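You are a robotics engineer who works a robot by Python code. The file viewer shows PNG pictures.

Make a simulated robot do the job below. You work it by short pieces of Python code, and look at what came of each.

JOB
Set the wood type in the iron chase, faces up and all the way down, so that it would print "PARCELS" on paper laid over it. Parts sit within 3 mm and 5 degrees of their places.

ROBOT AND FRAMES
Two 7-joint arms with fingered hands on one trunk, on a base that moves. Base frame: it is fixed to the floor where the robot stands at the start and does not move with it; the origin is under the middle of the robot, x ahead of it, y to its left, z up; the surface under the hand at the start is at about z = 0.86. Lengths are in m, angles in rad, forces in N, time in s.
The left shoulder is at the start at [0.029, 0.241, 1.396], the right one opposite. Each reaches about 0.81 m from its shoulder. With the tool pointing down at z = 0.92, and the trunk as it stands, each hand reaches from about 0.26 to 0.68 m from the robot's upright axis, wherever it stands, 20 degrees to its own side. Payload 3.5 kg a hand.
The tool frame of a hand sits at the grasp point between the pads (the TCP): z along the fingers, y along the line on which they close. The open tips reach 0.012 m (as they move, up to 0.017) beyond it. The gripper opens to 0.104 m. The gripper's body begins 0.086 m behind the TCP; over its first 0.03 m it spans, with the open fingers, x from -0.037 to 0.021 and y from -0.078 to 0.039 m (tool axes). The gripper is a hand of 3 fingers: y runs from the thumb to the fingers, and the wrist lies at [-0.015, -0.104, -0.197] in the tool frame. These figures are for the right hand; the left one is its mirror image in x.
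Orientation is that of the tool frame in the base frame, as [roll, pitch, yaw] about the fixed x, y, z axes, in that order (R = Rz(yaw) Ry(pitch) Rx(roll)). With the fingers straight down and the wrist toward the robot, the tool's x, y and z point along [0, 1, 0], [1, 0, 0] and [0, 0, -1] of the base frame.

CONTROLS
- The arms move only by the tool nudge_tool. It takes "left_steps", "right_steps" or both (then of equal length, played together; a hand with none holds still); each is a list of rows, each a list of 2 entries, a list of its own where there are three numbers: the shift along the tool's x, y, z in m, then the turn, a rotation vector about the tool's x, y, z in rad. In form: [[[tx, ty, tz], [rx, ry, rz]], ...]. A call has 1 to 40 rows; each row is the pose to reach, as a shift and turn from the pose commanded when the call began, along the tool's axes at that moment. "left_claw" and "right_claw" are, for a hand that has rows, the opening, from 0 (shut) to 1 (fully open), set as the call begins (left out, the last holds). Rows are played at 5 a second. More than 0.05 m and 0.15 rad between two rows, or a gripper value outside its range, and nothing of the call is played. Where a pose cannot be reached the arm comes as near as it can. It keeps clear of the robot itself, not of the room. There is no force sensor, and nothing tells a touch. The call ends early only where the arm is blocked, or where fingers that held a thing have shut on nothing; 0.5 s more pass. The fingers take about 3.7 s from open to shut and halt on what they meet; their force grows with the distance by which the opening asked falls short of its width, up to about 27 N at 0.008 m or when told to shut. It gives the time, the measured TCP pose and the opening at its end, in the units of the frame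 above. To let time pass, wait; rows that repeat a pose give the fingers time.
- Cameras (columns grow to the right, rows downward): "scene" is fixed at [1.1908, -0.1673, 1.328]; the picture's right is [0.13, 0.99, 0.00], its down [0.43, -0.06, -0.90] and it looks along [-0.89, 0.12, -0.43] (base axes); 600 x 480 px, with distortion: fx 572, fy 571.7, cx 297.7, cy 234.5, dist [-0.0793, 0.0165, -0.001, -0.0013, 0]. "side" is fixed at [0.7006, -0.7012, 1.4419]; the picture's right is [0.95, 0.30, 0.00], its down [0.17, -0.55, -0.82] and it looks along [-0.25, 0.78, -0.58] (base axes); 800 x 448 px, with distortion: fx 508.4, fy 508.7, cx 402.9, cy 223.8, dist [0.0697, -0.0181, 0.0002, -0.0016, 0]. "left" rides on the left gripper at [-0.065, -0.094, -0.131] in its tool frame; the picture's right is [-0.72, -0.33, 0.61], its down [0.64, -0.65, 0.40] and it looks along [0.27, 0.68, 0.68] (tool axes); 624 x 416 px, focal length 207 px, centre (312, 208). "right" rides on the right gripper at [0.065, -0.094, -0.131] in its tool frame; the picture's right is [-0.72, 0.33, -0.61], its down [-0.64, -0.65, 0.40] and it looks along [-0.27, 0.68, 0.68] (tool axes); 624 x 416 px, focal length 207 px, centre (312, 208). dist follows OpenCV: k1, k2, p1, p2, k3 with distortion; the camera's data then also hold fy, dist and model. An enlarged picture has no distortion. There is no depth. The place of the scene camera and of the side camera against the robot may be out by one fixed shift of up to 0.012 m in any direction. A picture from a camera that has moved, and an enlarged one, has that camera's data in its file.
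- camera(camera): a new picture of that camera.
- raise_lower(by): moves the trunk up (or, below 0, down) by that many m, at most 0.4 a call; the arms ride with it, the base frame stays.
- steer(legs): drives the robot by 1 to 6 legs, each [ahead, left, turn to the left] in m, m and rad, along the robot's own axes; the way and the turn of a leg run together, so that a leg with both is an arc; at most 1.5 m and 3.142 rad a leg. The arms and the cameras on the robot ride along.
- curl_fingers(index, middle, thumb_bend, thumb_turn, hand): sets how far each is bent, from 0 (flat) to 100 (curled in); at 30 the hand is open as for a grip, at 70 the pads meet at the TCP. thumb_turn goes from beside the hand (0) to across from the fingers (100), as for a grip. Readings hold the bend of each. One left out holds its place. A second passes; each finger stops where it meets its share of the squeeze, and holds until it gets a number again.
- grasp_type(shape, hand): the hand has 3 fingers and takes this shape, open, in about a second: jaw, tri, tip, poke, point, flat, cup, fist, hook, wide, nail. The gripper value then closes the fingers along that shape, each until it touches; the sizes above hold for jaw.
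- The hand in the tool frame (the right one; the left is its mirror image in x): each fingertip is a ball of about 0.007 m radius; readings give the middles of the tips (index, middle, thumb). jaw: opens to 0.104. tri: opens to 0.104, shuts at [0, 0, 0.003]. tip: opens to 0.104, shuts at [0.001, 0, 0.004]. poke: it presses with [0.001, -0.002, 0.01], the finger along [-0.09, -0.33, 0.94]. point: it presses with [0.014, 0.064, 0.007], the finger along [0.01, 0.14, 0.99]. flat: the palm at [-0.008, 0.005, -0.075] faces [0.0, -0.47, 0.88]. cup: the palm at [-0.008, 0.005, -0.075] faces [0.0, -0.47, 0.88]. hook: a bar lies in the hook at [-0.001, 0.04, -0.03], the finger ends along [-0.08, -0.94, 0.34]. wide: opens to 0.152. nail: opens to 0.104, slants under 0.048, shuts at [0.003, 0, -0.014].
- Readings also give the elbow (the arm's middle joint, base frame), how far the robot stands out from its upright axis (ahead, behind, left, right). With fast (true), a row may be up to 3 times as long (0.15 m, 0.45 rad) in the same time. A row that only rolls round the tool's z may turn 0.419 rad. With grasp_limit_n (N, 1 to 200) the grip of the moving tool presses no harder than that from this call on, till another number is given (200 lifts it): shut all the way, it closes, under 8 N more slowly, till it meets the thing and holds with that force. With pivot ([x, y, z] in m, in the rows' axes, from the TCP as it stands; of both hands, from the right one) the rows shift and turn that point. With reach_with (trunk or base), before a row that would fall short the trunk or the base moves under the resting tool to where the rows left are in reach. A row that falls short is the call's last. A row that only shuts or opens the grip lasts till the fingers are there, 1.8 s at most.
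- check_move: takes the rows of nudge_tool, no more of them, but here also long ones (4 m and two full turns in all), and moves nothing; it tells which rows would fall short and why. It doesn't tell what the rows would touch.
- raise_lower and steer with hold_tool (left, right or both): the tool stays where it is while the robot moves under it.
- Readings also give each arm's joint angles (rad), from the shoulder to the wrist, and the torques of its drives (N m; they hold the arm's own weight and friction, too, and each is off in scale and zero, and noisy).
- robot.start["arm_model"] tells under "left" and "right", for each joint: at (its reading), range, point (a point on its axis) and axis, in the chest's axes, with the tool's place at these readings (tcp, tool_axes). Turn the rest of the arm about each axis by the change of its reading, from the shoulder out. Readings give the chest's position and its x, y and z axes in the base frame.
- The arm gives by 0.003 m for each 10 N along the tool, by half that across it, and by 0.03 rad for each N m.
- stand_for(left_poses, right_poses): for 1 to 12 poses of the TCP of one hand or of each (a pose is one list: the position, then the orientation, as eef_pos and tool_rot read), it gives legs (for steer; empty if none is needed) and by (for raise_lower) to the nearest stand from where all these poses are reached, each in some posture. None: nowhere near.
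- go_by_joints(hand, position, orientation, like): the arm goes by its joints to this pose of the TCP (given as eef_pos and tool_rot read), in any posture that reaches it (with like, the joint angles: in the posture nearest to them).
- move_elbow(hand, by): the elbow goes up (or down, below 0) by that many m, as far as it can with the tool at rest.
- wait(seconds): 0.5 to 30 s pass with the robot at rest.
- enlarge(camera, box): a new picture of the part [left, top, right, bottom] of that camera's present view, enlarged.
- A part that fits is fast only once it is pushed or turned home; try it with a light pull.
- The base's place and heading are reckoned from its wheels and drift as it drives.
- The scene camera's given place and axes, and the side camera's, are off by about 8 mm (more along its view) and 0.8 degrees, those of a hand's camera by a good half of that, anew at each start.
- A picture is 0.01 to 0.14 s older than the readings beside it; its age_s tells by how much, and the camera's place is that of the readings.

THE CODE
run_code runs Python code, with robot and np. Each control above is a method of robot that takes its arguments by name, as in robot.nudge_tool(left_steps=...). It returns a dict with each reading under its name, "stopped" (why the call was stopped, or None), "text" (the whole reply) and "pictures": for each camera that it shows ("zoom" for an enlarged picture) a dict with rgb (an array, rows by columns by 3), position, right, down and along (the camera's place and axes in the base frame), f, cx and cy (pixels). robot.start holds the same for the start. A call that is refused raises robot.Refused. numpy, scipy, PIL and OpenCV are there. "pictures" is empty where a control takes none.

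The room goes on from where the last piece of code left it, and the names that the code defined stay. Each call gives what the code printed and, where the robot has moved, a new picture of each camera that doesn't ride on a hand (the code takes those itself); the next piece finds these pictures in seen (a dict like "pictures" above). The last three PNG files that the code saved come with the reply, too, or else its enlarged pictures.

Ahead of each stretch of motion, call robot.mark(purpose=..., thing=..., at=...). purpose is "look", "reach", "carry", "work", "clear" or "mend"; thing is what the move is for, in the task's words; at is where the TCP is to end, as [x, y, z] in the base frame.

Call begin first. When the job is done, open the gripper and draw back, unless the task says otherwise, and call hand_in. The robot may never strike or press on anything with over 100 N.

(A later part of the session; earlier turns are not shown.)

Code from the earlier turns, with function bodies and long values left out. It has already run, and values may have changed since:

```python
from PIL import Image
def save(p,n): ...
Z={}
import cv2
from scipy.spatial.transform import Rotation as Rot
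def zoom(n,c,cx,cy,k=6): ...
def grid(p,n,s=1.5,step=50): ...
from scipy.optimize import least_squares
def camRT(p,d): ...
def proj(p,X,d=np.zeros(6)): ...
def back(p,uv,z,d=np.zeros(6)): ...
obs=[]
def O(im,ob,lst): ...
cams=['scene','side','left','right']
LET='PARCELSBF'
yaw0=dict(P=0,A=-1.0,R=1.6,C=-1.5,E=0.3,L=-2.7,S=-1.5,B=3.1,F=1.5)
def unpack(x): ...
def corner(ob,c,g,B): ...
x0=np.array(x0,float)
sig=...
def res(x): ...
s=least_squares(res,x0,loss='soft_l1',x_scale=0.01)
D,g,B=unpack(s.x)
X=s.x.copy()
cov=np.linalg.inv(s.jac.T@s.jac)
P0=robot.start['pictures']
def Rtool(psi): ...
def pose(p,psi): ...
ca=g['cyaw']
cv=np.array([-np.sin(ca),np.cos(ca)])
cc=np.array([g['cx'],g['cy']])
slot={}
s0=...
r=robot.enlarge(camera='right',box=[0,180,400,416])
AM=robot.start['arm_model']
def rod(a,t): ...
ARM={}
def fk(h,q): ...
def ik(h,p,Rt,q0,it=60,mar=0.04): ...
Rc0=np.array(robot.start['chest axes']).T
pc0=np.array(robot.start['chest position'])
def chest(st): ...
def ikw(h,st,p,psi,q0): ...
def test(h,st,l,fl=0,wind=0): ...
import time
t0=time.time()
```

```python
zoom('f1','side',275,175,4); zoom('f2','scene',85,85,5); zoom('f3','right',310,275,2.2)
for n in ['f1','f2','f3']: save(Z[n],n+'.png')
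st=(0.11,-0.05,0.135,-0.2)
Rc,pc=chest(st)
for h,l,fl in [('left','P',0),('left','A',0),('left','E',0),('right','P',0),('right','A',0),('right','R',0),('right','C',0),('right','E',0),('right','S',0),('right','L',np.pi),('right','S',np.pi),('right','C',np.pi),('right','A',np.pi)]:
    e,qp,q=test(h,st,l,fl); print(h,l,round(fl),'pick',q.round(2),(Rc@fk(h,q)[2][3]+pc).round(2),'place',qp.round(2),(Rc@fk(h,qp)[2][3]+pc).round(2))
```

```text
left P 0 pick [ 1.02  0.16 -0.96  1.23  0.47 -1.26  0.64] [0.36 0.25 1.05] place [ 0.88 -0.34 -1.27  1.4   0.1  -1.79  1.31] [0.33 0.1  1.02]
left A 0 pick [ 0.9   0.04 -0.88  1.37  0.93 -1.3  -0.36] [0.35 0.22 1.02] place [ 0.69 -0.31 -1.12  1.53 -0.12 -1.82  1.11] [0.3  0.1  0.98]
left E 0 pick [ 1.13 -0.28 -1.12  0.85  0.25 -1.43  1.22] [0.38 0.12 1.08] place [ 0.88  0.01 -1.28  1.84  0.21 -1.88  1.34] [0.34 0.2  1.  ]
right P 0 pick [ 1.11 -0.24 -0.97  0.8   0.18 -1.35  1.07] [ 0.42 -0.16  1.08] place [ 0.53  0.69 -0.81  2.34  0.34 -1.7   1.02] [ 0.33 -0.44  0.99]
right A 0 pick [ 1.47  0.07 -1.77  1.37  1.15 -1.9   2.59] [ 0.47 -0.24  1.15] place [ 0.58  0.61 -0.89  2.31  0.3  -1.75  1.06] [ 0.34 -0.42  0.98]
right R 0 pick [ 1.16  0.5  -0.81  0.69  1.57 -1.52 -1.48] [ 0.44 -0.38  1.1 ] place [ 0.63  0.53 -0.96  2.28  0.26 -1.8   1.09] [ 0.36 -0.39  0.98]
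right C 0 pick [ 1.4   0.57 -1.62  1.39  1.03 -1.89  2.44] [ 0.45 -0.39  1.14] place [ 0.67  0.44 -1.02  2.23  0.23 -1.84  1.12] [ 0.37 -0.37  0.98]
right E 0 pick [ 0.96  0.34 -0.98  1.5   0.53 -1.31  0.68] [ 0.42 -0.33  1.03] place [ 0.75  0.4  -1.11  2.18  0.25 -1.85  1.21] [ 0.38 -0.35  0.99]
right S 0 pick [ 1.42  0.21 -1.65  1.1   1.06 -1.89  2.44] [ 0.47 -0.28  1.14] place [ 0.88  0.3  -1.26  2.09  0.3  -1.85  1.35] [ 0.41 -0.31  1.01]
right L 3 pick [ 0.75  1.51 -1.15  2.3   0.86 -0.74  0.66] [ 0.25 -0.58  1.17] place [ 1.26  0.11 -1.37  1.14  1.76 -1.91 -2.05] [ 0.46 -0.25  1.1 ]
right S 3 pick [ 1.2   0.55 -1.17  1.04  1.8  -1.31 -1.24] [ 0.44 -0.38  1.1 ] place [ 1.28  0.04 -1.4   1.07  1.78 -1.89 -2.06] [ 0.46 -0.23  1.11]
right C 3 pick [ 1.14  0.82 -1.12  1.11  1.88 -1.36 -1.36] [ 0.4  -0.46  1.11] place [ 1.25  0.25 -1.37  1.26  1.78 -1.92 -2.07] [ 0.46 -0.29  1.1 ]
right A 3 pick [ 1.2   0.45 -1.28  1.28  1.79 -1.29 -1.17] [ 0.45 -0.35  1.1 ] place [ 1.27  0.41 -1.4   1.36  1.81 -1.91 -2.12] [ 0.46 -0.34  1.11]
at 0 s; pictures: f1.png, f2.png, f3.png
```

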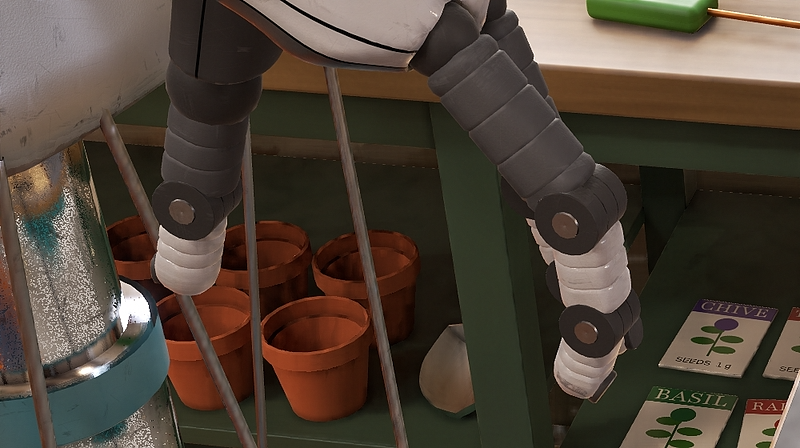

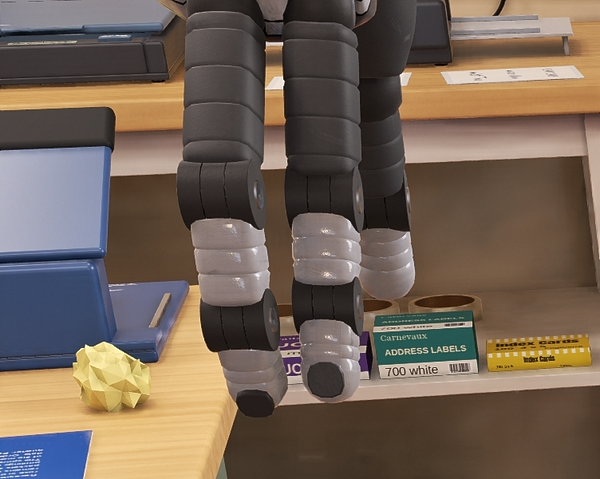

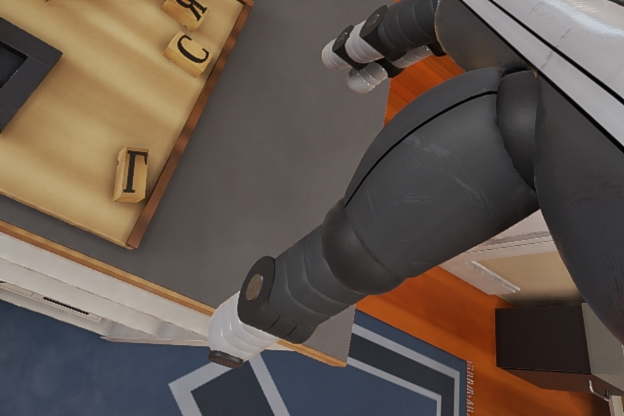

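```python
def tipsw(r,h):
    R=Rot.from_euler('xyz',r[h+'_tool_rot']).as_matrix(); return np.array(r[h+'_fingertips'])@R.T+np.array(r[h+'_eef_pos'])
def drawtips(im,p,r,h,d,col=(0,255,0)):
    T=tipsw(r,h); uv=proj(p,T,d); R,t=camRT(p,d)
    for u,Xw in zip(uv,T):
        cv2.circle(im,(int(u[0]),int(u[1])),int(0.007*p['f']/((Xw-t)@R[:,2])),col,1)
ims=[]
for n in ['f1','f2']:
    im=Z[n]['rgb'].copy(); drawtips(im,Z[n],robot.start,'right',D[Z[n]['cam']]); drawtips(im,Z[n],robot.start,'right',np.zeros(6),(255,0,0)); ims.append(im[:448])
zoom('f4','scene',447,85,5); zoom('f5','side',420,40,5)
ims2=[]
for n in ['f5','f4']:
    im=Z[n]['rgb'].copy(); drawtips(im,Z[n],robot.start,'left',D[Z[n]['cam']]); drawtips(im,Z[n],robot.start,'left',np.zeros(6),(255,0,0)); ims2.append(im[:448])
Image.fromarray(np.vstack([np.hstack(ims),np.hstack(ims2)])).save('a.png')
zoom('t1','side',520,232,6); zoom('t2','scene',485,385,4.5); zoom('t3','side',545,415,5);zoom('t4','scene',130,440,5)
Image.fromarray(np.vstack([np.hstack([Z['t1']['rgb'],Z['t2']['rgb'][:448]]),np.hstack([Z['t3']['rgb'],Z['t4']['rgb'][-448:]])])).save('b.png')
```

```text
at 0 s; pictures: a.png, b.png
```

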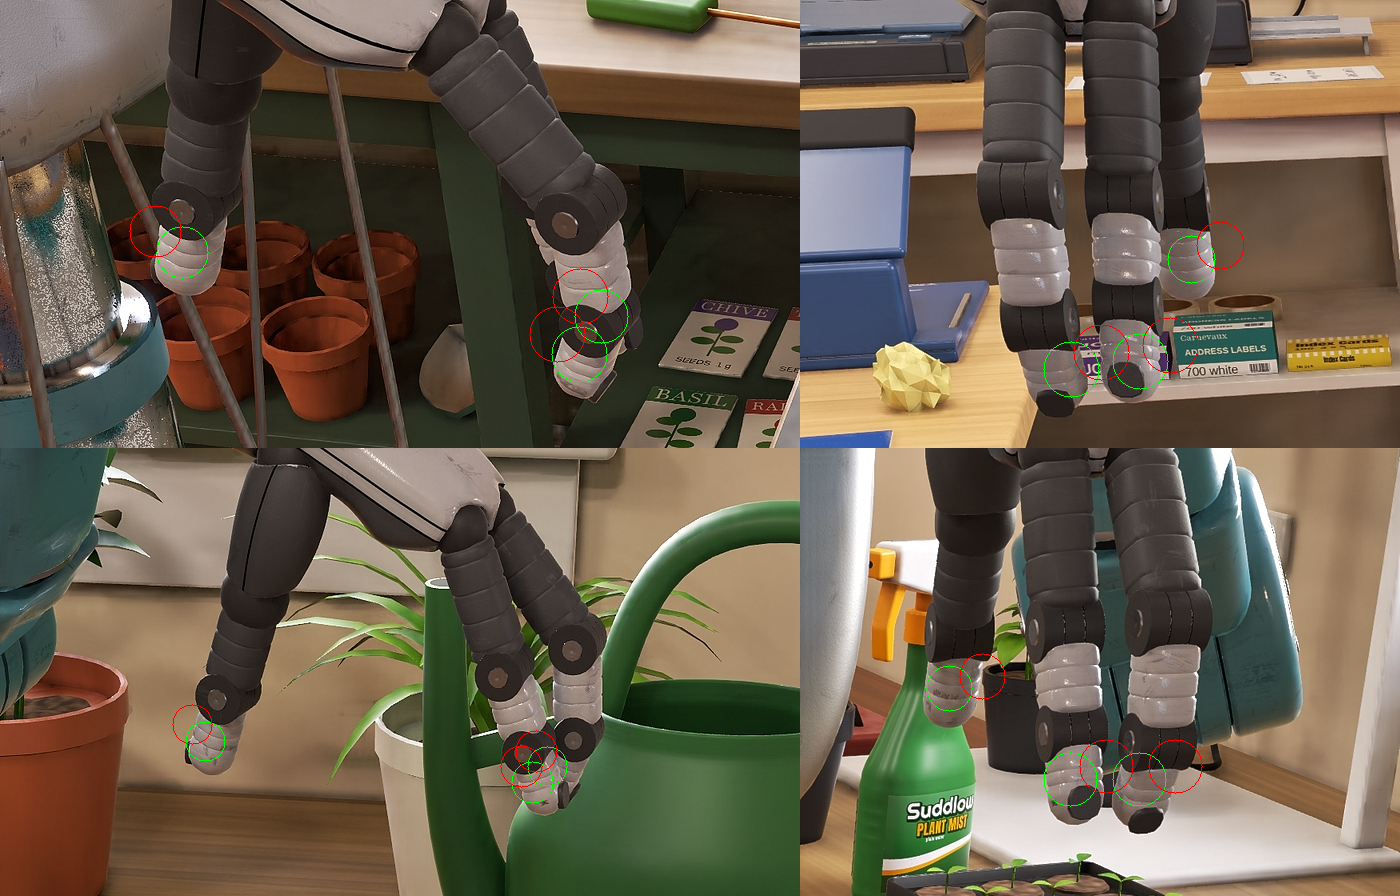

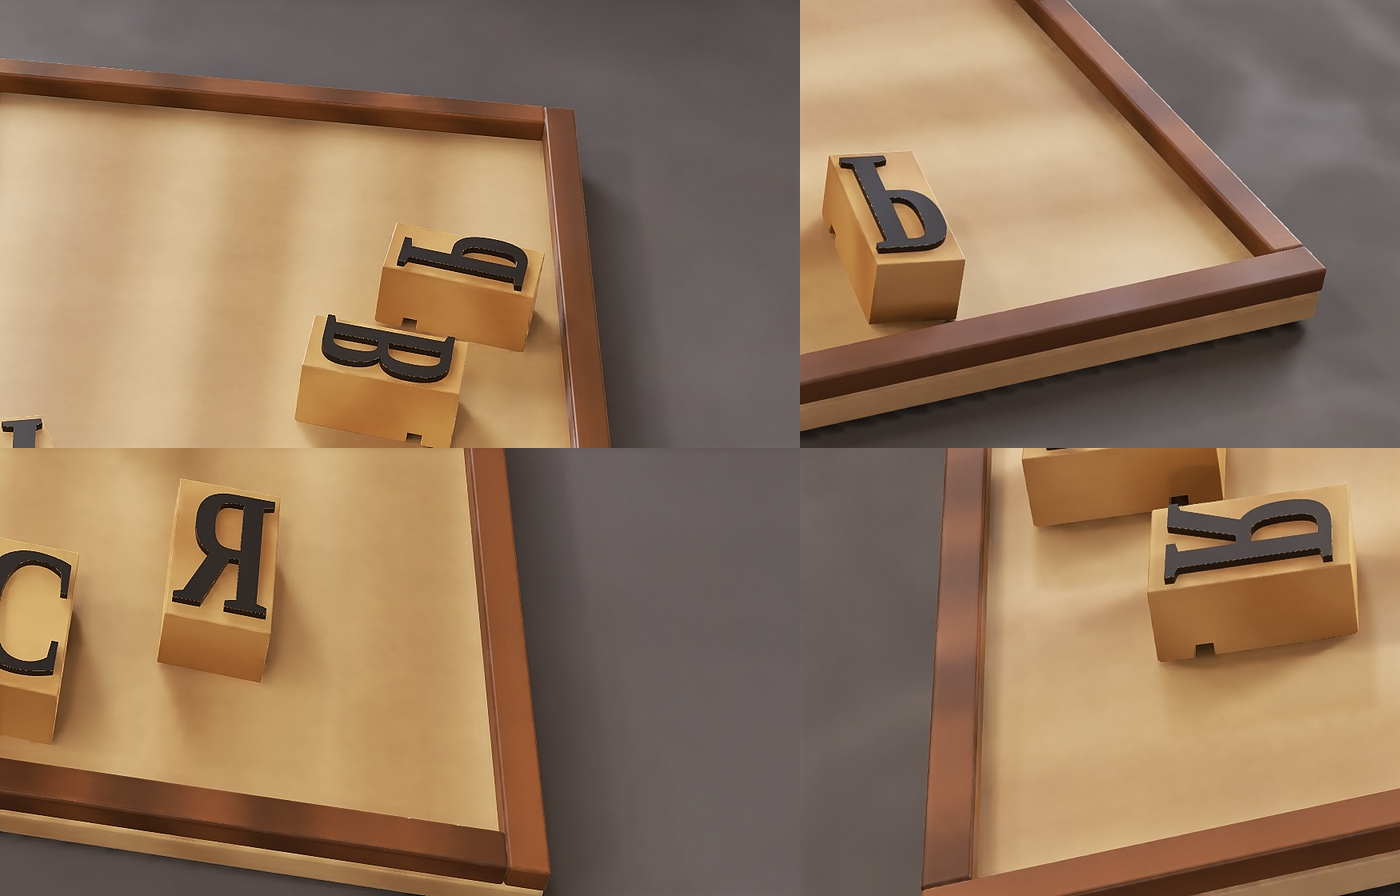

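```python
def pp(l,fl=0): return [pose([B[l][0],B[l][1],0.895],B[l][2]+fl),pose([*slot[l],0.90],ca+fl)]
for L_,R_ in [('PA','RCES'),('PAE','RCS'),('P','ARCES')]:
    r=robot.stand_for(left_poses=sum([pp(l) for l in L_],[]),right_poses=sum([pp(l) for l in R_],[])+pp('L',np.pi)); print(L_,R_,r['text'])
print('basket',back(P0['scene'],(150,295),0.25,D['scene']),'counter corner',back(P0['scene'],(58,153),0.9,D['scene']),back(P0['scene'],(58,153),1.05,D['scene']))
for st in [(0.12,-0.07,0.135,-0.17),(0.125,-0.1,0.135,-0.17),(0.125,-0.1,0.0,-0.17),(0.12,-0.07,0.0,-0.17),(0.115,-0.03,0.0,-0.17)]:
    print(st)
    for h,fl,ls in [('left',0,'PAES'),('right',0,'PARCES'),('right',np.pi,'L')]:
        o={}
        for l in ls:
            e,qp,q=test(h,st,l,fl); o[l]=(round(e*1000),round(float(min(q[3],qp[3])),2),round(float(min(q[1],qp[1])),2))
        print('  ',h,round(fl),o)
```

```text
PA RCES legs: [[0.15, 0.0, 0.0]]
by: -0.2
PAE RCS legs: [[0.15, 0.0, 0.0]]
by: -0.2
P ARCES legs: [[0.075, -0.075, 0.0]]
by: -0.4
basket [-0.6118 -0.4434  0.25  ] counter corner [-0.2378 -0.5613  0.9   ] [ 0.2586 -0.4235  1.05  ]
(0.12, -0.07, 0.135, -0.17)
   left 0 {'P': (0, 1.27, -0.33), 'A': (0, 1.41, -0.29), 'E': (0, 0.96, -0.35), 'S': (17, 0.31, -0.36)}
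   right 0 {'P': (0, 0.65, -0.33), 'A': (0, 1.28, 0.0), 'R': (0, 0.76, 0.47), 'C': (0, 1.37, 0.39), 'E': (0, 1.45, 0.27), 'S': (0, 1.04, 0.14)}
   right 3 {'L': (0, 1.06, 0.03)}
(0.125, -0.1, 0.135, -0.17)
   left 0 {'P': (0, 1.33, -0.28), 'A': (0, 1.48, -0.21), 'E': (0, 1.11, -0.27), 'S': (6, 0.23, -0.36)}
   right 0 {'P': (8, 0.53, -0.36), 'A': (0, 1.16, -0.1), 'R': (0, 0.83, 0.38), 'C': (0, 1.34, 0.3), 'E': (0, 1.4, 0.19), 'S': (0, 0.94, 0.05)}
   right 3 {'L': (0, 0.94, -0.06)}
(0.125, -0.1, 0.0, -0.17)
   left 0 {'P': (0, 1.51, -0.2), 'A': (0, 1.65, -0.16), 'E': (0, 1.31, -0.17), 'S': (0, 0.74, -0.15)}
   right 0 {'P': (50, 0.63, -0.36), 'A': (0, 0.95, -0.29), 'R': (1, 0.2, 0.09), 'C': (0, 1.13, 0.19), 'E': (0, 1.2, 0.01), 'S': (0, 0.58, -0.24)}
   right 3 {'L': (0, 0.6, -0.33)}
(0.12, -0.07, 0.0, -0.17)
   left 0 {'P': (0, 1.46, -0.27), 'A': (0, 1.58, -0.2), 'E': (0, 1.19, -0.23), 'S': (0, 0.49, -0.27)}
   right 0 {'P': (26, 0.6, -0.36), 'A': (0, 1.09, -0.18), 'R': (7, 0.32, 0.19), 'C': (0, 1.16, 0.28), 'E': (0, 1.26, 0.09), 'S': (0, 0.73, -0.12)}
   right 3 {'L': (0, 0.78, -0.2)}
(0.115, -0.03, 0.0, -0.17)
   left 0 {'P': (0, 1.39, -0.34), 'A': (0, 1.49, -0.31), 'E': (0, 0.99, -0.33), 'S': (11, 0.21, -0.36)}
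   right 0 {'P': (1, 0.54, -0.36), 'A': (0, 1.24, -0.04), 'R': (15, 0.37, 0.28), 'C': (0, 1.18, 0.38), 'E': (0, 1.33, 0.19), 'S': (0, 0.87, 0.02)}
   right 3 {'L': (0, 0.95, -0.05)}
at 0 s; pictures: scene, side
```

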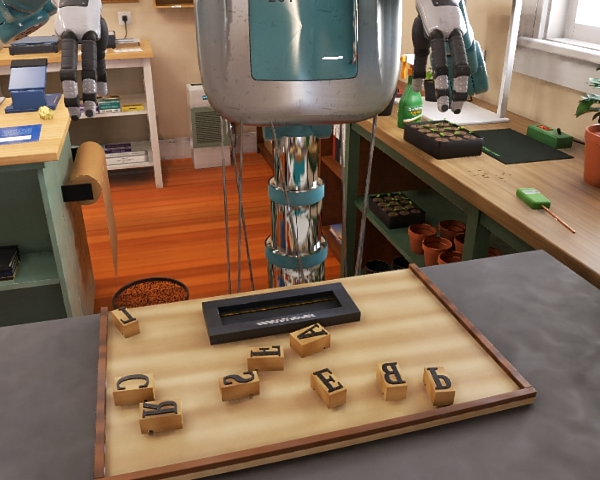

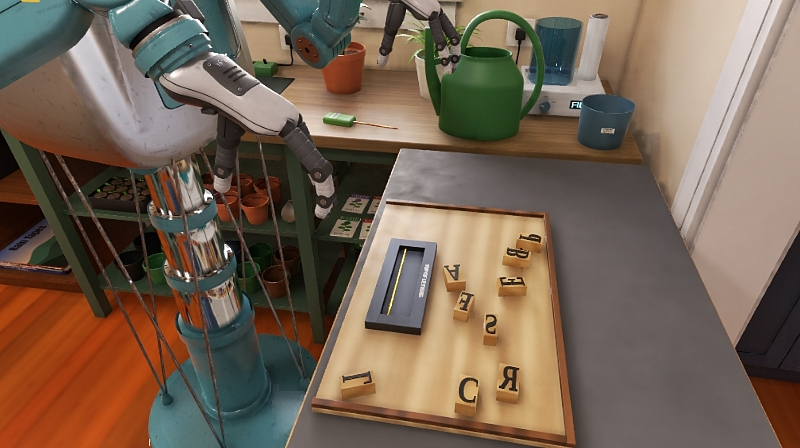

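```python
robot.mark(purpose='reach',thing='wood type P',at=[0.695,0.075,0.895])
r=robot.steer(legs=[[0.121,-0.076,0.10]]); print(r['text'])
if not r['stopped']:
    r=robot.raise_lower(by=-0.19); print(r['text'])
last=r
```

```text
time: 1.7
left_eef_pos: [0.568, 0.0941, 1.1748]
left_tool_rot: [3.141, 0.0, 1.668]
left_opening: 0.1037
left_shape: jaw
left_bend: [30.0, 30.0, 30.0, 97.0]
left_fingertips: [[-0.0068, 0.058, 0.0032], [0.0115, 0.0587, 0.0036], [0.0004, -0.0586, 0.0026]]
left_joint angles: [0.616, 0.105, -0.456, 2.091, 0.075, -1.995, 0.492]
left_joint torques: [10.94, -0.92, 2.14, 3.5, -0.16, 0.47, 0.02]
left_elbow: [0.3186, 0.2088, 1.1576]
right_eef_pos: [0.5896, -0.3472, 1.1768]
right_tool_rot: [3.139, 0.0, 1.668]
right_opening: 0.1036
right_shape: jaw
right_bend: [30.0, 30.0, 30.0, 97.0]
right_fingertips: [[0.0058, 0.0579, 0.0033], [-0.0104, 0.0593, 0.0043], [-0.0008, -0.0593, 0.0012]]
right_joint angles: [0.527, 1.051, -0.361, 2.19, 0.855, -1.501, 0.705]
right_joint torques: [11.14, 9.65, 5.05, 1.96, -0.24, 0.55, -0.1]
right_elbow: [0.3, -0.5532, 1.2721]
trunk travel left (down, up): [-0.491, 0.263]
robot x, y, heading: [0.1276, -0.074, 0.098]
stands out: [0.535, 0.24, 0.323, 0.575]
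chest position: [0.1344, -0.0698, 1.3966]
chest axes: [[0.995, 0.0961, -0.0264], [-0.0961, 0.9954, 0.0005], [0.0264, 0.002, 0.9997]]
time: 4.5
left_eef_pos: [0.567, 0.0935, 0.9856]
left_tool_rot: [3.139, 0.0, 1.668]
left_opening: 0.1037
left_shape: jaw
left_bend: [30.0, 30.0, 30.0, 97.0]
left_fingertips: [[-0.0068, 0.058, 0.0032], [0.0115, 0.0587, 0.0036], [0.0004, -0.0586, 0.0026]]
left_joint angles: [0.848, 0.379, -0.712, 2.236, 0.372, -2.011, 0.895]
left_joint torques: [10.09, 0.84, 4.04, 2.76, -0.43, 0.53, 0.0]
left_elbow: [0.362, 0.2885, 1.0014]
right_eef_pos: [0.5888, -0.348, 0.9888]
right_tool_rot: [3.138, 0.0, 1.668]
right_opening: 0.1036
right_shape: jaw
right_bend: [30.0, 30.0, 30.0, 97.0]
right_fingertips: [[0.0058, 0.0579, 0.0033], [-0.0104, 0.0593, 0.0043], [-0.0008, -0.0593, 0.0012]]
right_joint angles: [0.475, 1.133, -0.236, 2.33, 0.885, -1.496, 0.77]
right_joint torques: [8.69, 9.65, 4.79, 1.18, -0.42, 0.75, -0.04]
right_elbow: [0.3131, -0.5681, 1.0902]
trunk travel left (down, up): [-0.301, 0.453]
robot x, y, heading: [0.1279, -0.0742, 0.098]
stands out: [0.533, 0.24, 0.405, 0.588]
chest position: [0.1694, -0.0663, 1.2064]
chest axes: [[0.9874, 0.0954, -0.1265], [-0.0962, 0.9954, 0.0], [0.1259, 0.0122, 0.992]]
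at 5 s; pictures: scene, side
```

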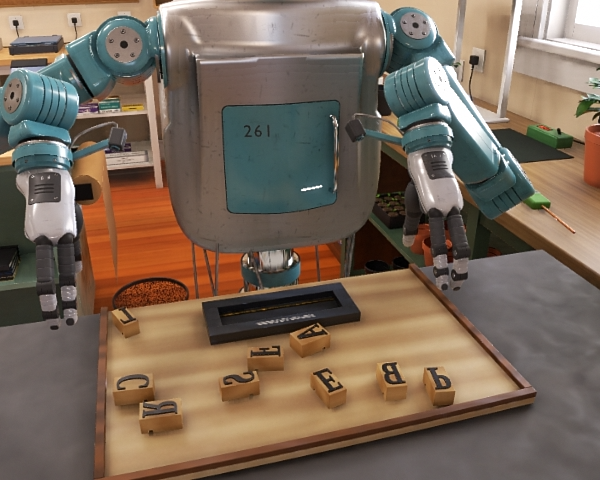

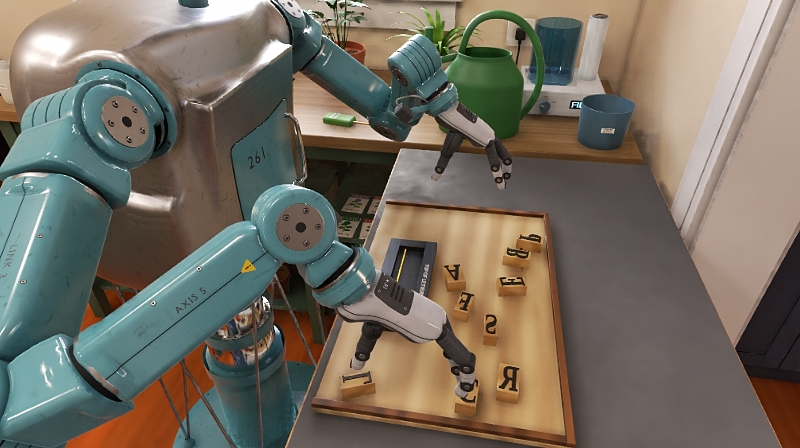

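```python
from scipy.ndimage import map_coordinates, gaussian_filter, gaussian_filter1d
SZ={'scene':(600,480),'side':(800,448),'left':(624,416),'right':(624,416)}
FULL={}
def shot(c,Xw,k=6,fresh=True):
    if c in('scene','side'): p=P0[c]
    else:
        if fresh or c not in FULL: FULL[c]=robot.camera(camera=c)['pictures'][c]
        p=FULL[c]
    uv=proj(p,Xw,D[c])[0]
    q=zoom('tmp',c,uv[0],uv[1],k); return dict(q)
for n in Z: Z[n].setdefault('pose',0)
old=['z1','z2','z3','z4','z5','z6','c1','c2','c3','l1','l2','l3','r1','r2','r3','t1','t2','t3','t4']
IM=[Z[n] for n in old]
for l in LET:
    Xw=[B[l][0],B[l][1],0.885]
    for c in ['scene']+(['side'] if l not in 'CL' else []):
        p=shot(c,Xw,6); p['pose']=1; p['tag']=l; IM.append(p)
new=[]
for c,Xw,k in [('left',[0.506,-0.093,0.885],1.8),('left',[0.68,0.02,0.885],3),('left',[0.62,-0.11,0.885],3),('right',[0.506,-0.093,0.885],1.6),('right',[0.67,-0.24,0.885],3),('right',[0.508,-0.31,0.885],3),('right',[0.63,-0.09,0.885],2.6)]:
    p=shot(c,Xw,k); p['pose']=1; new.append(p)
def wire(im,p,d,ob):
    for a,b in [((1,1),(1,-1)),((1,-1),(-1,-1)),((-1,-1),(-1,1)),((-1,1),(1,1))]:
        uv=proj(p,[corner(ob,(*a,1),g,B),corner(ob,(*b,1),g,B)],d)
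        if abs(uv).max()<5000: cv2.line(im,tuple(np.round(uv[0]*16).astype(int)),tuple(np.round(uv[1]*16).astype(int)),(0,255,0),1,cv2.LINE_AA,4)
ims=[]
for p in [dict(FULL['left'],cam='left'),dict(FULL['right'],cam='right')]:
    im=p['rgb'].copy()
    for ob in list(LET)+['CO','CI']: wire(im,p,D[p['cam']],ob)
    ims.append(im)
Image.fromarray(np.hstack(ims)).save('a.png')
# glyph masks
RES=0.0001; uu,vv=np.meshgrid(np.arange(-250,251)*RES,np.arange(-170,171)*RES,indexing='ij')
def rect(p,l,z):
    x,y,a,W=B[l]; Xw=np.c_[(x+uu*np.cos(a)-vv*np.sin(a)).ravel(),(y+uu*np.sin(a)+vv*np.cos(a)).ravel(),np.full(uu.size,z)]
    uv=proj(p,Xw,D[p['cam']]).astype(np.float32)
    return cv2.remap(p['rgb'],uv[:,0].reshape(uu.shape)-0.5,uv[:,1].reshape(uu.shape)-0.5,cv2.INTER_LINEAR)
rows=[]
for c in ['scene','side']:
    row=[]
    for l in LET:
        ps=[p for p in IM if p.get('tag')==l and p['cam']==c] or [Z['z6']]
        row.append(rect(ps[0],l,g['z0']+g['hb']+0.002)[::-2,::-2])
    rows.append(np.hstack(row))
Image.fromarray(np.vstack(rows)).save('b.png')
```

```text
at 5 s; pictures: a.png, b.png
```

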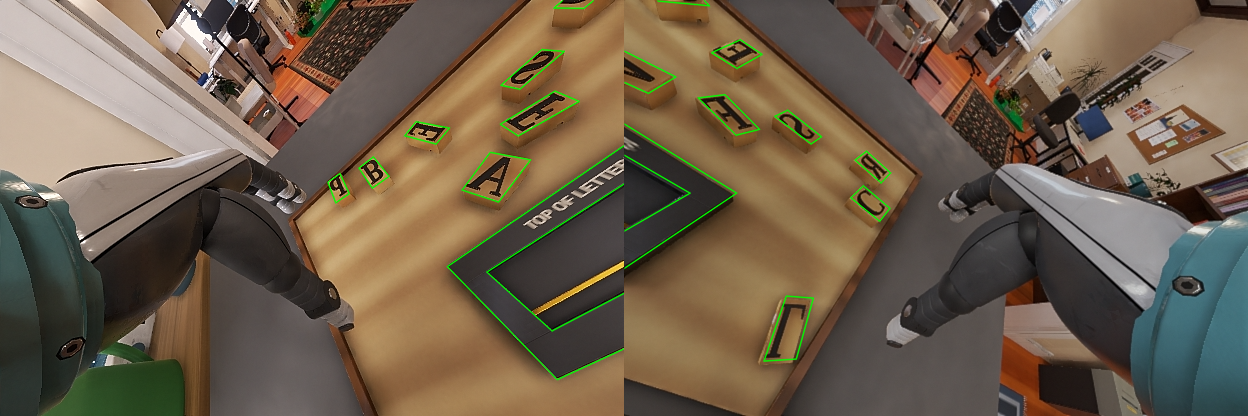

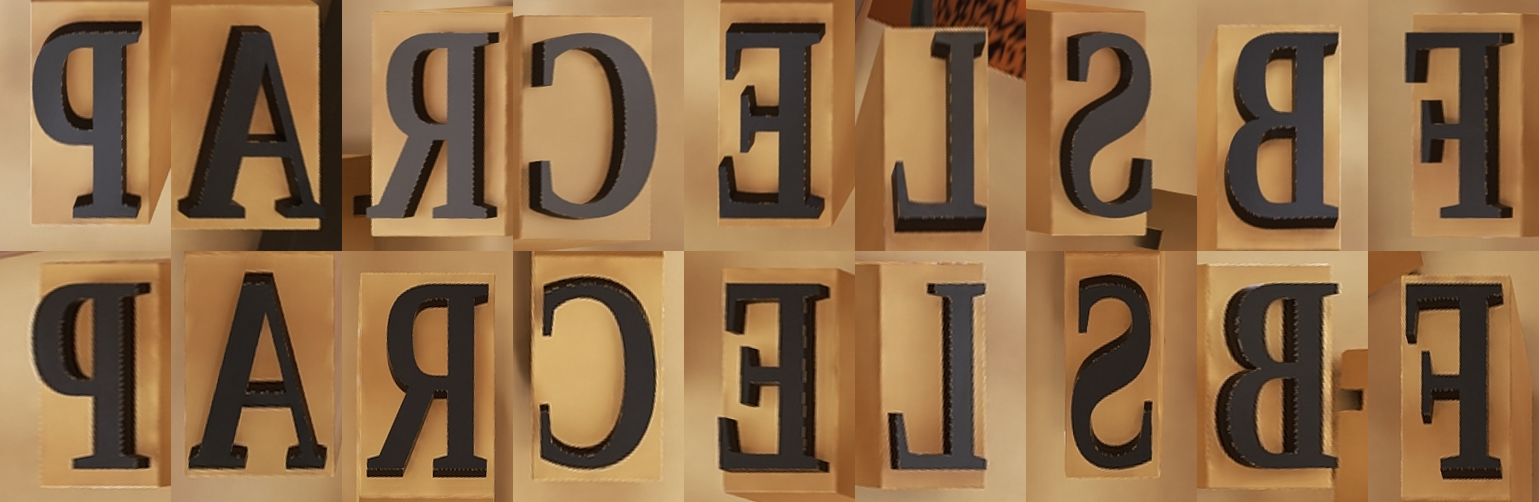

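```python
HR=0.002
def woodness(rgb):
    f=rgb.astype(np.float32); return f[...,0]-0.6*f[...,2]
GL={}; GM={}
for l in LET:
    m=np.ones(uu.shape,bool)
    ps=[p for p in IM if p.get('tag')==l]+([Z['z6']] if l in 'CL' else [])
    for p in ps:
        for z in [0,HR]:
            w=woodness(rect(p,l,g['z0']+g['hb']+z)); ins=(abs(uu)<0.021)&(abs(vv)<B[l][3]/2-0.0004)
            th=(np.percentile(w[ins],15)+np.percentile(w[ins],70))/2
            m&=(gaussian_filter(w,1.0)<th)&ins
    mf=gaussian_filter(m.astype(float),2); m=mf>0.42; GM[l]=m
    cs,_=cv2.findContours(m.astype(np.uint8),cv2.RETR_LIST,cv2.CHAIN_APPROX_NONE)
    gu,gv=np.gradient(gaussian_filter(m.astype(float),3)); pts=[]
    for c in cs:
        if len(c)<60: continue
        c=c[:,0,:]; n=-np.c_[gu[c[:,1],c[:,0]],gv[c[:,1],c[:,0]]]; n/=np.linalg.norm(n,axis=1)[:,None]+1e-12
        ok=(np.roll(n,4,0)*np.roll(n,-4,0)).sum(1)>0.93
        for i in range(0,len(c),10):
            if ok[i]: pts.append([uu[c[i,1],c[i,0]]+n[i,0]*RES/2,vv[c[i,1],c[i,0]]+n[i,1]*RES/2,*n[i]])
    GL[l]=np.array(pts)
Image.fromarray(np.hstack([GM[l][::-2,::-2] for l in LET]).astype(np.uint8)*255).save('b.png')
# poses: (R,t), origin at the middle of the top face
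def T2(x,y,z,a): return (rod([0,0,1],a),np.array([x,y,z]))
def dims(ob,g,B):
    if ob=='CO': return np.array([g['Lo']/2,g['Wo']/2,g['ho']])
    if ob=='CI': return np.array([g['Li']/2,g['Wi']/2,g['ho']])
    return np.array([g['Lb']/2,B[ob][3]/2,g['hb']])
def feats(ob,T,dm,cp):
    # rows: scaled coords(3), fixed offset(3), tangent(3), outward(3), kind
    R,t=T; c=R.T@(cp-t); F=[]
    if ob in LET:
        for u,v,nu,nv in GL[ob]:
            d=c-np.array([u,v,0]); fac=nu*d[0]+nv*d[1]; z=0 if fac>0 else HR
            ok=True
            for h in (0,HR/2,HR):
                q=np.array([u+nu*0.0007,v+nv*0.0007])+d[:2]/d[2]*(h-z); i,j=int(round(q[0]/RES))+250,int(round(q[1]/RES))+170
                if not(0<=i<501 and 0<=j<341) or GM[ob][i,j]: ok=False
            if ok: F.append([0,0,0,u,v,z,-nv,nu,0,nu,nv,0,0])
    sides=[(1,0),(0,1),(-1,0),(0,-1)]
    vis=[c[0]*a+c[1]*b>dm[0]*abs(a)+dm[1]*abs(b) for a,b in sides]
    for k,(a,b) in enumerate(sides):
        ln=dm[1] if a else dm[0]; n=int(min(40,max(8,ln*2/0.002)))
        kind=1 if ob in LET else (2 if (ob=='CO' and not vis[k]) else 3)
        if ob=='CO' and vis[k]:
            for s_ in np.linspace(-.9,.9,n): F.append([a-b*s_,b+a*s_,-1,0,0,0,-b,a,0,0,0,-1,4])
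            continue
        for s_ in np.linspace(-.9,.9,n): F.append([a-b*s_,b+a*s_,0,0,0,0,-b,a,0,a,b,0,kind])
    for k,(a,b) in enumerate(sides):
        a2,b2=sides[(k+1)%4]
        if ob!='CI' and (vis[k]!=vis[(k+1)%4] or (ob in LET and vis[k])):
            o=(a2,b2) if vis[k] else (a,b)
            for s_ in np.linspace(.12,.88,8): F.append([a+a2,b+b2,-s_,0,0,0,0,0,1,o[0],o[1],0,1 if ob in LET else 2])
    return np.array(F,float)
def hitbox(Xw,cp,T,dm):
    R,t=T; o=(Xw-t)@R; d=(cp-Xw)@R; d=np.where(abs(d)<1e-9,1e-9,d)
    lo=np.array([-dm[0],-dm[1],-dm[2]])-0.0004; hi=np.array([dm[0],dm[1],0.001])+0.0004
    t1=(lo-o)/d; t2=(hi-o)/d; tn=np.minimum(t1,t2).max(1); tf=np.maximum(t1,t2).min(1)
    return (tn<tf)&(tf>0)
def match(p,d,ob,T,dm,rng,others=(),kinds=(0,1,2,4),chase=None):
    Rc_,cp=camRT(p,d); F=feats(ob,T,dm,cp); F=F[np.isin(F[:,12],kinds)]
    if len(F)==0: return None
    R,t=T; Xw=(F[:,:3]*dm+F[:,3:6])@R.T+t
    dep=(Xw-cp)@Rc_[:,2]; uv=proj(p,Xw,d); H,W=p['rgb'].shape[:2]
    ok=(dep>0.03)&(uv[:,0]>8)&(uv[:,0]<W-8)&(uv[:,1]>8)&(uv[:,1]<H-8)
    for To,do in others: ok&=~hitbox(Xw,cp,To,do)
    if chase is not None:
        Tc,dc=chase; o=(Xw-Tc[1])@Tc[0]; dd=(cp-Xw)@Tc[0]; q=o-dd*(o[:,2]/dd[:,2])[:,None]
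        inside=(abs(o[:,0])<dc[0]+0.005)&(abs(o[:,1])<dc[1]+0.005)&(o[:,2]<0)
        ok&=~(inside&((abs(q[:,0])>dc[0]-0.001)|(abs(q[:,1])>dc[1]-0.001)))
    if ok.sum()<6: return None
    F,Xw,uv,dep=F[ok],Xw[ok],uv[ok],dep[ok]
    tt=proj(p,Xw+1e-4*F[:,6:9]@R.T,d)-uv; n=np.c_[-tt[:,1],tt[:,0]]; n/=np.linalg.norm(n,axis=1)[:,None]
    oo=proj(p,Xw+1e-4*F[:,9:12]@R.T,d)-uv; n*=np.sign((n*oo).sum(1)+1e-12)[:,None]
    mpp=np.median(dep)/p['f']; rp=max(rng/mpp,2.0)
    if 'w' not in p: p['w']=gaussian_filter(woodness(p['rgb']),0.8); p['y']=gaussian_filter(p['rgb'].astype(np.float32).mean(2),0.8)
    s_=np.arange(-rp-2,rp+2.01,0.25); tn=np.c_[-n[:,1],n[:,0]]
    def prof(im): return np.mean([map_coordinates(im,[uv[:,1,None]+n[:,1,None]*s_+k*tn[:,1,None]-0.5,uv[:,0,None]+n[:,0,None]*s_+k*tn[:,0,None]-0.5],order=1,mode='nearest') for k in(-1.5,0,1.5)],0)
    pw,py=prof(p['w']),prof(p['y']); gw=pw[:,12:-4]-pw[:,4:-12]; gy=py[:,12:-4]-py[:,4:-12]; sc=s_[8:-8]
    kind=F[:,12]; G=np.where(np.isin(kind,(1,3))[:,None],abs(gy),gw)
    i=(G*(1-0.3*(sc/rp)**2)).argmax(1); ar=np.arange(len(i)); st=G[ar,i]
    ok=(i>0)&(i<len(sc)-1)&(st>np.where(kind==3,3,np.where(kind==1,7,22)))
    ok&=np.where(kind==1,pw[ar,i]>45,True)&np.where(np.isin(kind,(0,2,4)),(pw[ar,i+16]>0.55*py[ar,i+16])&(pw[ar,i]<0.6*pw[ar,i+16]),True)
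    if ok.sum()<6: return None
    return dict(p=p,ob=ob,F=F[ok],n=n[ok],uv=(uv+n*sc[i][:,None])[ok],mpp=mpp)
def mres(m,d,T,dm):
    Xw=(m['F'][:,:3]*dm+m['F'][:,3:6])@T[0].T+T[1]
    return ((proj(m['p'],Xw,d)-m['uv'])*m['n']).sum(1)
def Tof(ob,g,B):
    return T2(g['cx'],g['cy'],g['z0']+g['ho'],g['cyaw']) if ob in('CO','CI') else T2(B[ob][0],B[ob][1],g['z0']+g['hb'],B[ob][2])
IM+=new
def bundle(IM,X,E,rngs):
    keys=sorted({(p['cam'],p['pose']) for p in IM if p['cam'] in('left','right')}); n0=len(X)
    x=np.r_[X,E.get('base',np.zeros(3)),np.concatenate([E.get(k,np.zeros(6)) for k in keys])]
    def dof(p,x,D):
        d=D[p['cam']].copy()
        if p['cam'] in('left','right'):
            k=n0+3+6*keys.index((p['cam'],p['pose'])); d=d+x[k:k+6]
            if p['pose']==0:
                R,_=camRT(p,np.zeros(6)); b=x[n0:n0+3]; d[:3]+=R.T@(np.array([b[0],b[1],0])+np.cross([0,0,b[2]],p['position'])); d[3:]+=R.T@np.array([0,0,b[2]])
        return d
    for rng,kinds in rngs:
        D,g,B=unpack(x); M=[]
        for p in IM:
            for ob in list(LET)+['CO']:
                oth=[(Tof(o,g,B),dims(o,g,B)) for o in LET if o!=ob]
                m=match(p,dof(p,x,D),ob,Tof(ob,g,B),dims(ob,g,B),rng,oth,kinds)
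                if m: M.append(m)
        def rr(x):
            D,g,B=unpack(x); Ts={o:(Tof(o,g,B),dims(o,g,B)) for o in list(LET)+['CO']}; cs={}; r=[]
            for m in M:
                p=m['p']
                if id(p) not in cs: cs[id(p)]=camRT(p,dof(p,x,D))
                R,t=cs[id(p)]; T,dm=Ts[m['ob']]; q=((m['F'][:,:3]*dm+m['F'][:,3:6])@T[0].T+T[1]-t)@R
                r.append(((p['f']*q[:,:2]/q[:,2:]+[p['cx'],p['cy']]-m['uv'])*m['n']).sum(1)/max(1,0.00025/m['mpp']))
            r=np.concatenate(r); r=np.sign(r)*np.sqrt(np.log1p((r/0.8)**2))*0.8*0.5
            r2=[]
            for i,o,c,uv in obs:
                p=Z[i]
                if id(p) not in cs: cs[id(p)]=camRT(p,dof(p,x,D))
                R,t=cs[id(p)]; q=(corner(o,c,g,B)-t)@R; r2.append((p['f']*q[:2]/q[2]+[p['cx'],p['cy']]-uv)*0.7)
            return np.r_[r,np.concatenate(r2),np.concatenate([D[c]/sig[c] for c in cams]),x[n0:n0+3]/[0.002,0.002,0.004],x[n0+3:]/np.tile([.0004]*3+[.0015]*3,len(keys))]
        s=least_squares(rr,x,x_scale=0.01,max_nfev=10); x=s.x
        N=sum(len(m['F']) for m in M); print(rng,N,'rms',np.sqrt((s.fun[:N]**2).mean())*2)
    E={k:x[n0+3+6*i:n0+9+6*i] for i,k in enumerate(keys)}; E['base']=x[n0:n0+3]
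    sd=np.sqrt(np.diag(np.linalg.inv(s.jac.T@s.jac)))
    return x[:n0],E,sd,M
t0=time.time()
X1,E1,sd,M=bundle(IM,X,{},[(0.002,(0,2)),(0.001,(0,2)),(0.0005,(0,1,2,4))])
D,g,B=unpack(X1); print(time.time()-t0); print(D); print(E1); print({k:round(float(v),4) for k,v in g.items()}); print(sd[24:39])
for l in LET: print(l,B[l],np.degrees(B[l][2]))
print('sum',sum(B[l][3] for l in 'PARCELS'))
```

```text
0.002 17872 rms 0.23824404093566928
0.001 18196 rms 0.21215020284422964
0.0005 27160 rms 0.30625418359263046
23.174208164215088
{'scene': array([ 0.0023, -0.0056, -0.0039, -0.002 ,  0.0086,  0.0027]), 'side': array([-0.0038, -0.0052, -0.0071, -0.0005, -0.0016,  0.0047]), 'left': array([ 0.0053,  0.0032,  0.0009,  0.0016, -0.0071, -0.0061]), 'right': array([ 0.0021, -0.0044,  0.0019, -0.0024,  0.0004,  0.0051])}
{('left', 0): array([ 0.0004,  0.0001,  0.0004,  0.0003,  0.0002, -0.0004]), ('left', 1): array([-0.0002, -0.    , -0.0004, -0.0001, -0.0008, -0.0001]), ('right', 0): array([-0.0003,  0.0001,  0.0001,  0.0002, -0.0009,  0.0009]), ('right', 1): array([ 0.0004, -0.0002, -0.    , -0.0004,  0.001 , -0.0005]), 'base': array([-0.0004,  0.0012, -0.0022])}
{'z0': 0.8703, 'hb': 0.0208, 'Lb': 0.045, 'cx': 0.5057, 'cy': -0.0919, 'cyaw': 0.1332, 'ho': 0.0153, 'Lo': 0.0859, 'Wo': 0.213, 'Li': 0.0466, 'Wi': 0.174}
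[0.0017 0.0001 0.     0.0018 0.0017 0.0027 0.0001 0.0001 0.0002 0.0003 0.0003 0.0019 0.0017 0.0032 0.0001]
P [ 0.6947  0.0756 -0.0588  0.0238] -3.366133439151473
A [ 0.5834 -0.061  -1.1511  0.03  ] -65.9526091077197
R [ 0.699 -0.247  1.636  0.027] 93.73312250429278
C [ 0.6508 -0.2814 -1.5066  0.0262] -86.31989327525065
E [ 0.6784 -0.0551  0.3475  0.0227] 19.908908914963522
L [ 0.5076 -0.3088 -2.6264  0.0208] -150.48195284273132
S [ 0.661  -0.1584 -1.4305  0.0191] -81.96426516862978
B [0.6778 0.0223 3.134  0.0249] 179.5648007391582
F [ 0.6141 -0.1229  1.4934  0.0219] 85.56806953766171
sum 0.16954385669987654
at 5 s; pictures: b.png
```

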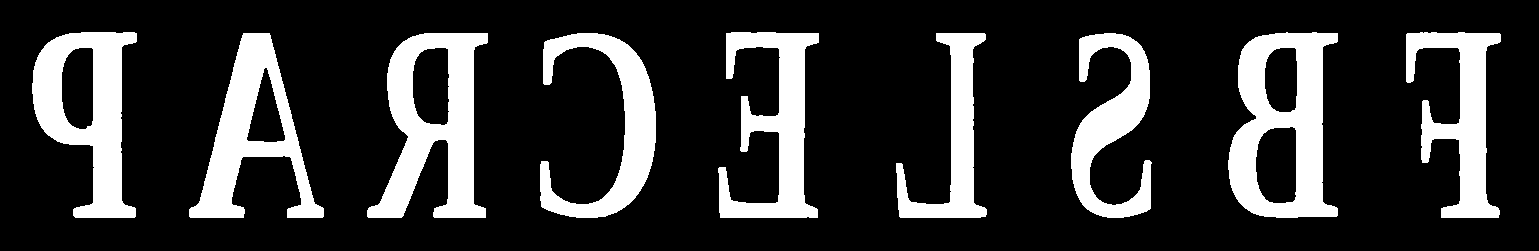

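```python
Tc=Tof('CO',g,B)
def cw(u,v,z): return Tc[0]@np.array([u,v,z])+Tc[1]
def bright(im,gm=0.55): return (255*(im/255.)**gm).astype(np.uint8)
pa=shot('left',cw(0,0.078,0),3.5); pb=shot('right',cw(0,-0.08,0),3.5); pc_=shot('side',cw(0,0.07,0),6)
Image.fromarray(cv2.resize(bright(pa['rgb']),None,fx=2,fy=2,interpolation=cv2.INTER_CUBIC)).save('a.png')
Image.fromarray(cv2.resize(bright(pb['rgb']),None,fx=2,fy=2,interpolation=cv2.INTER_CUBIC)).save('b.png')
Image.fromarray(cv2.resize(bright(pc_['rgb'][120:340,240:560]),None,fx=4,fy=4,interpolation=cv2.INTER_CUBIC)).save('c.png')
```

```text
at 5 s; pictures: a.png, b.png, c.png
```

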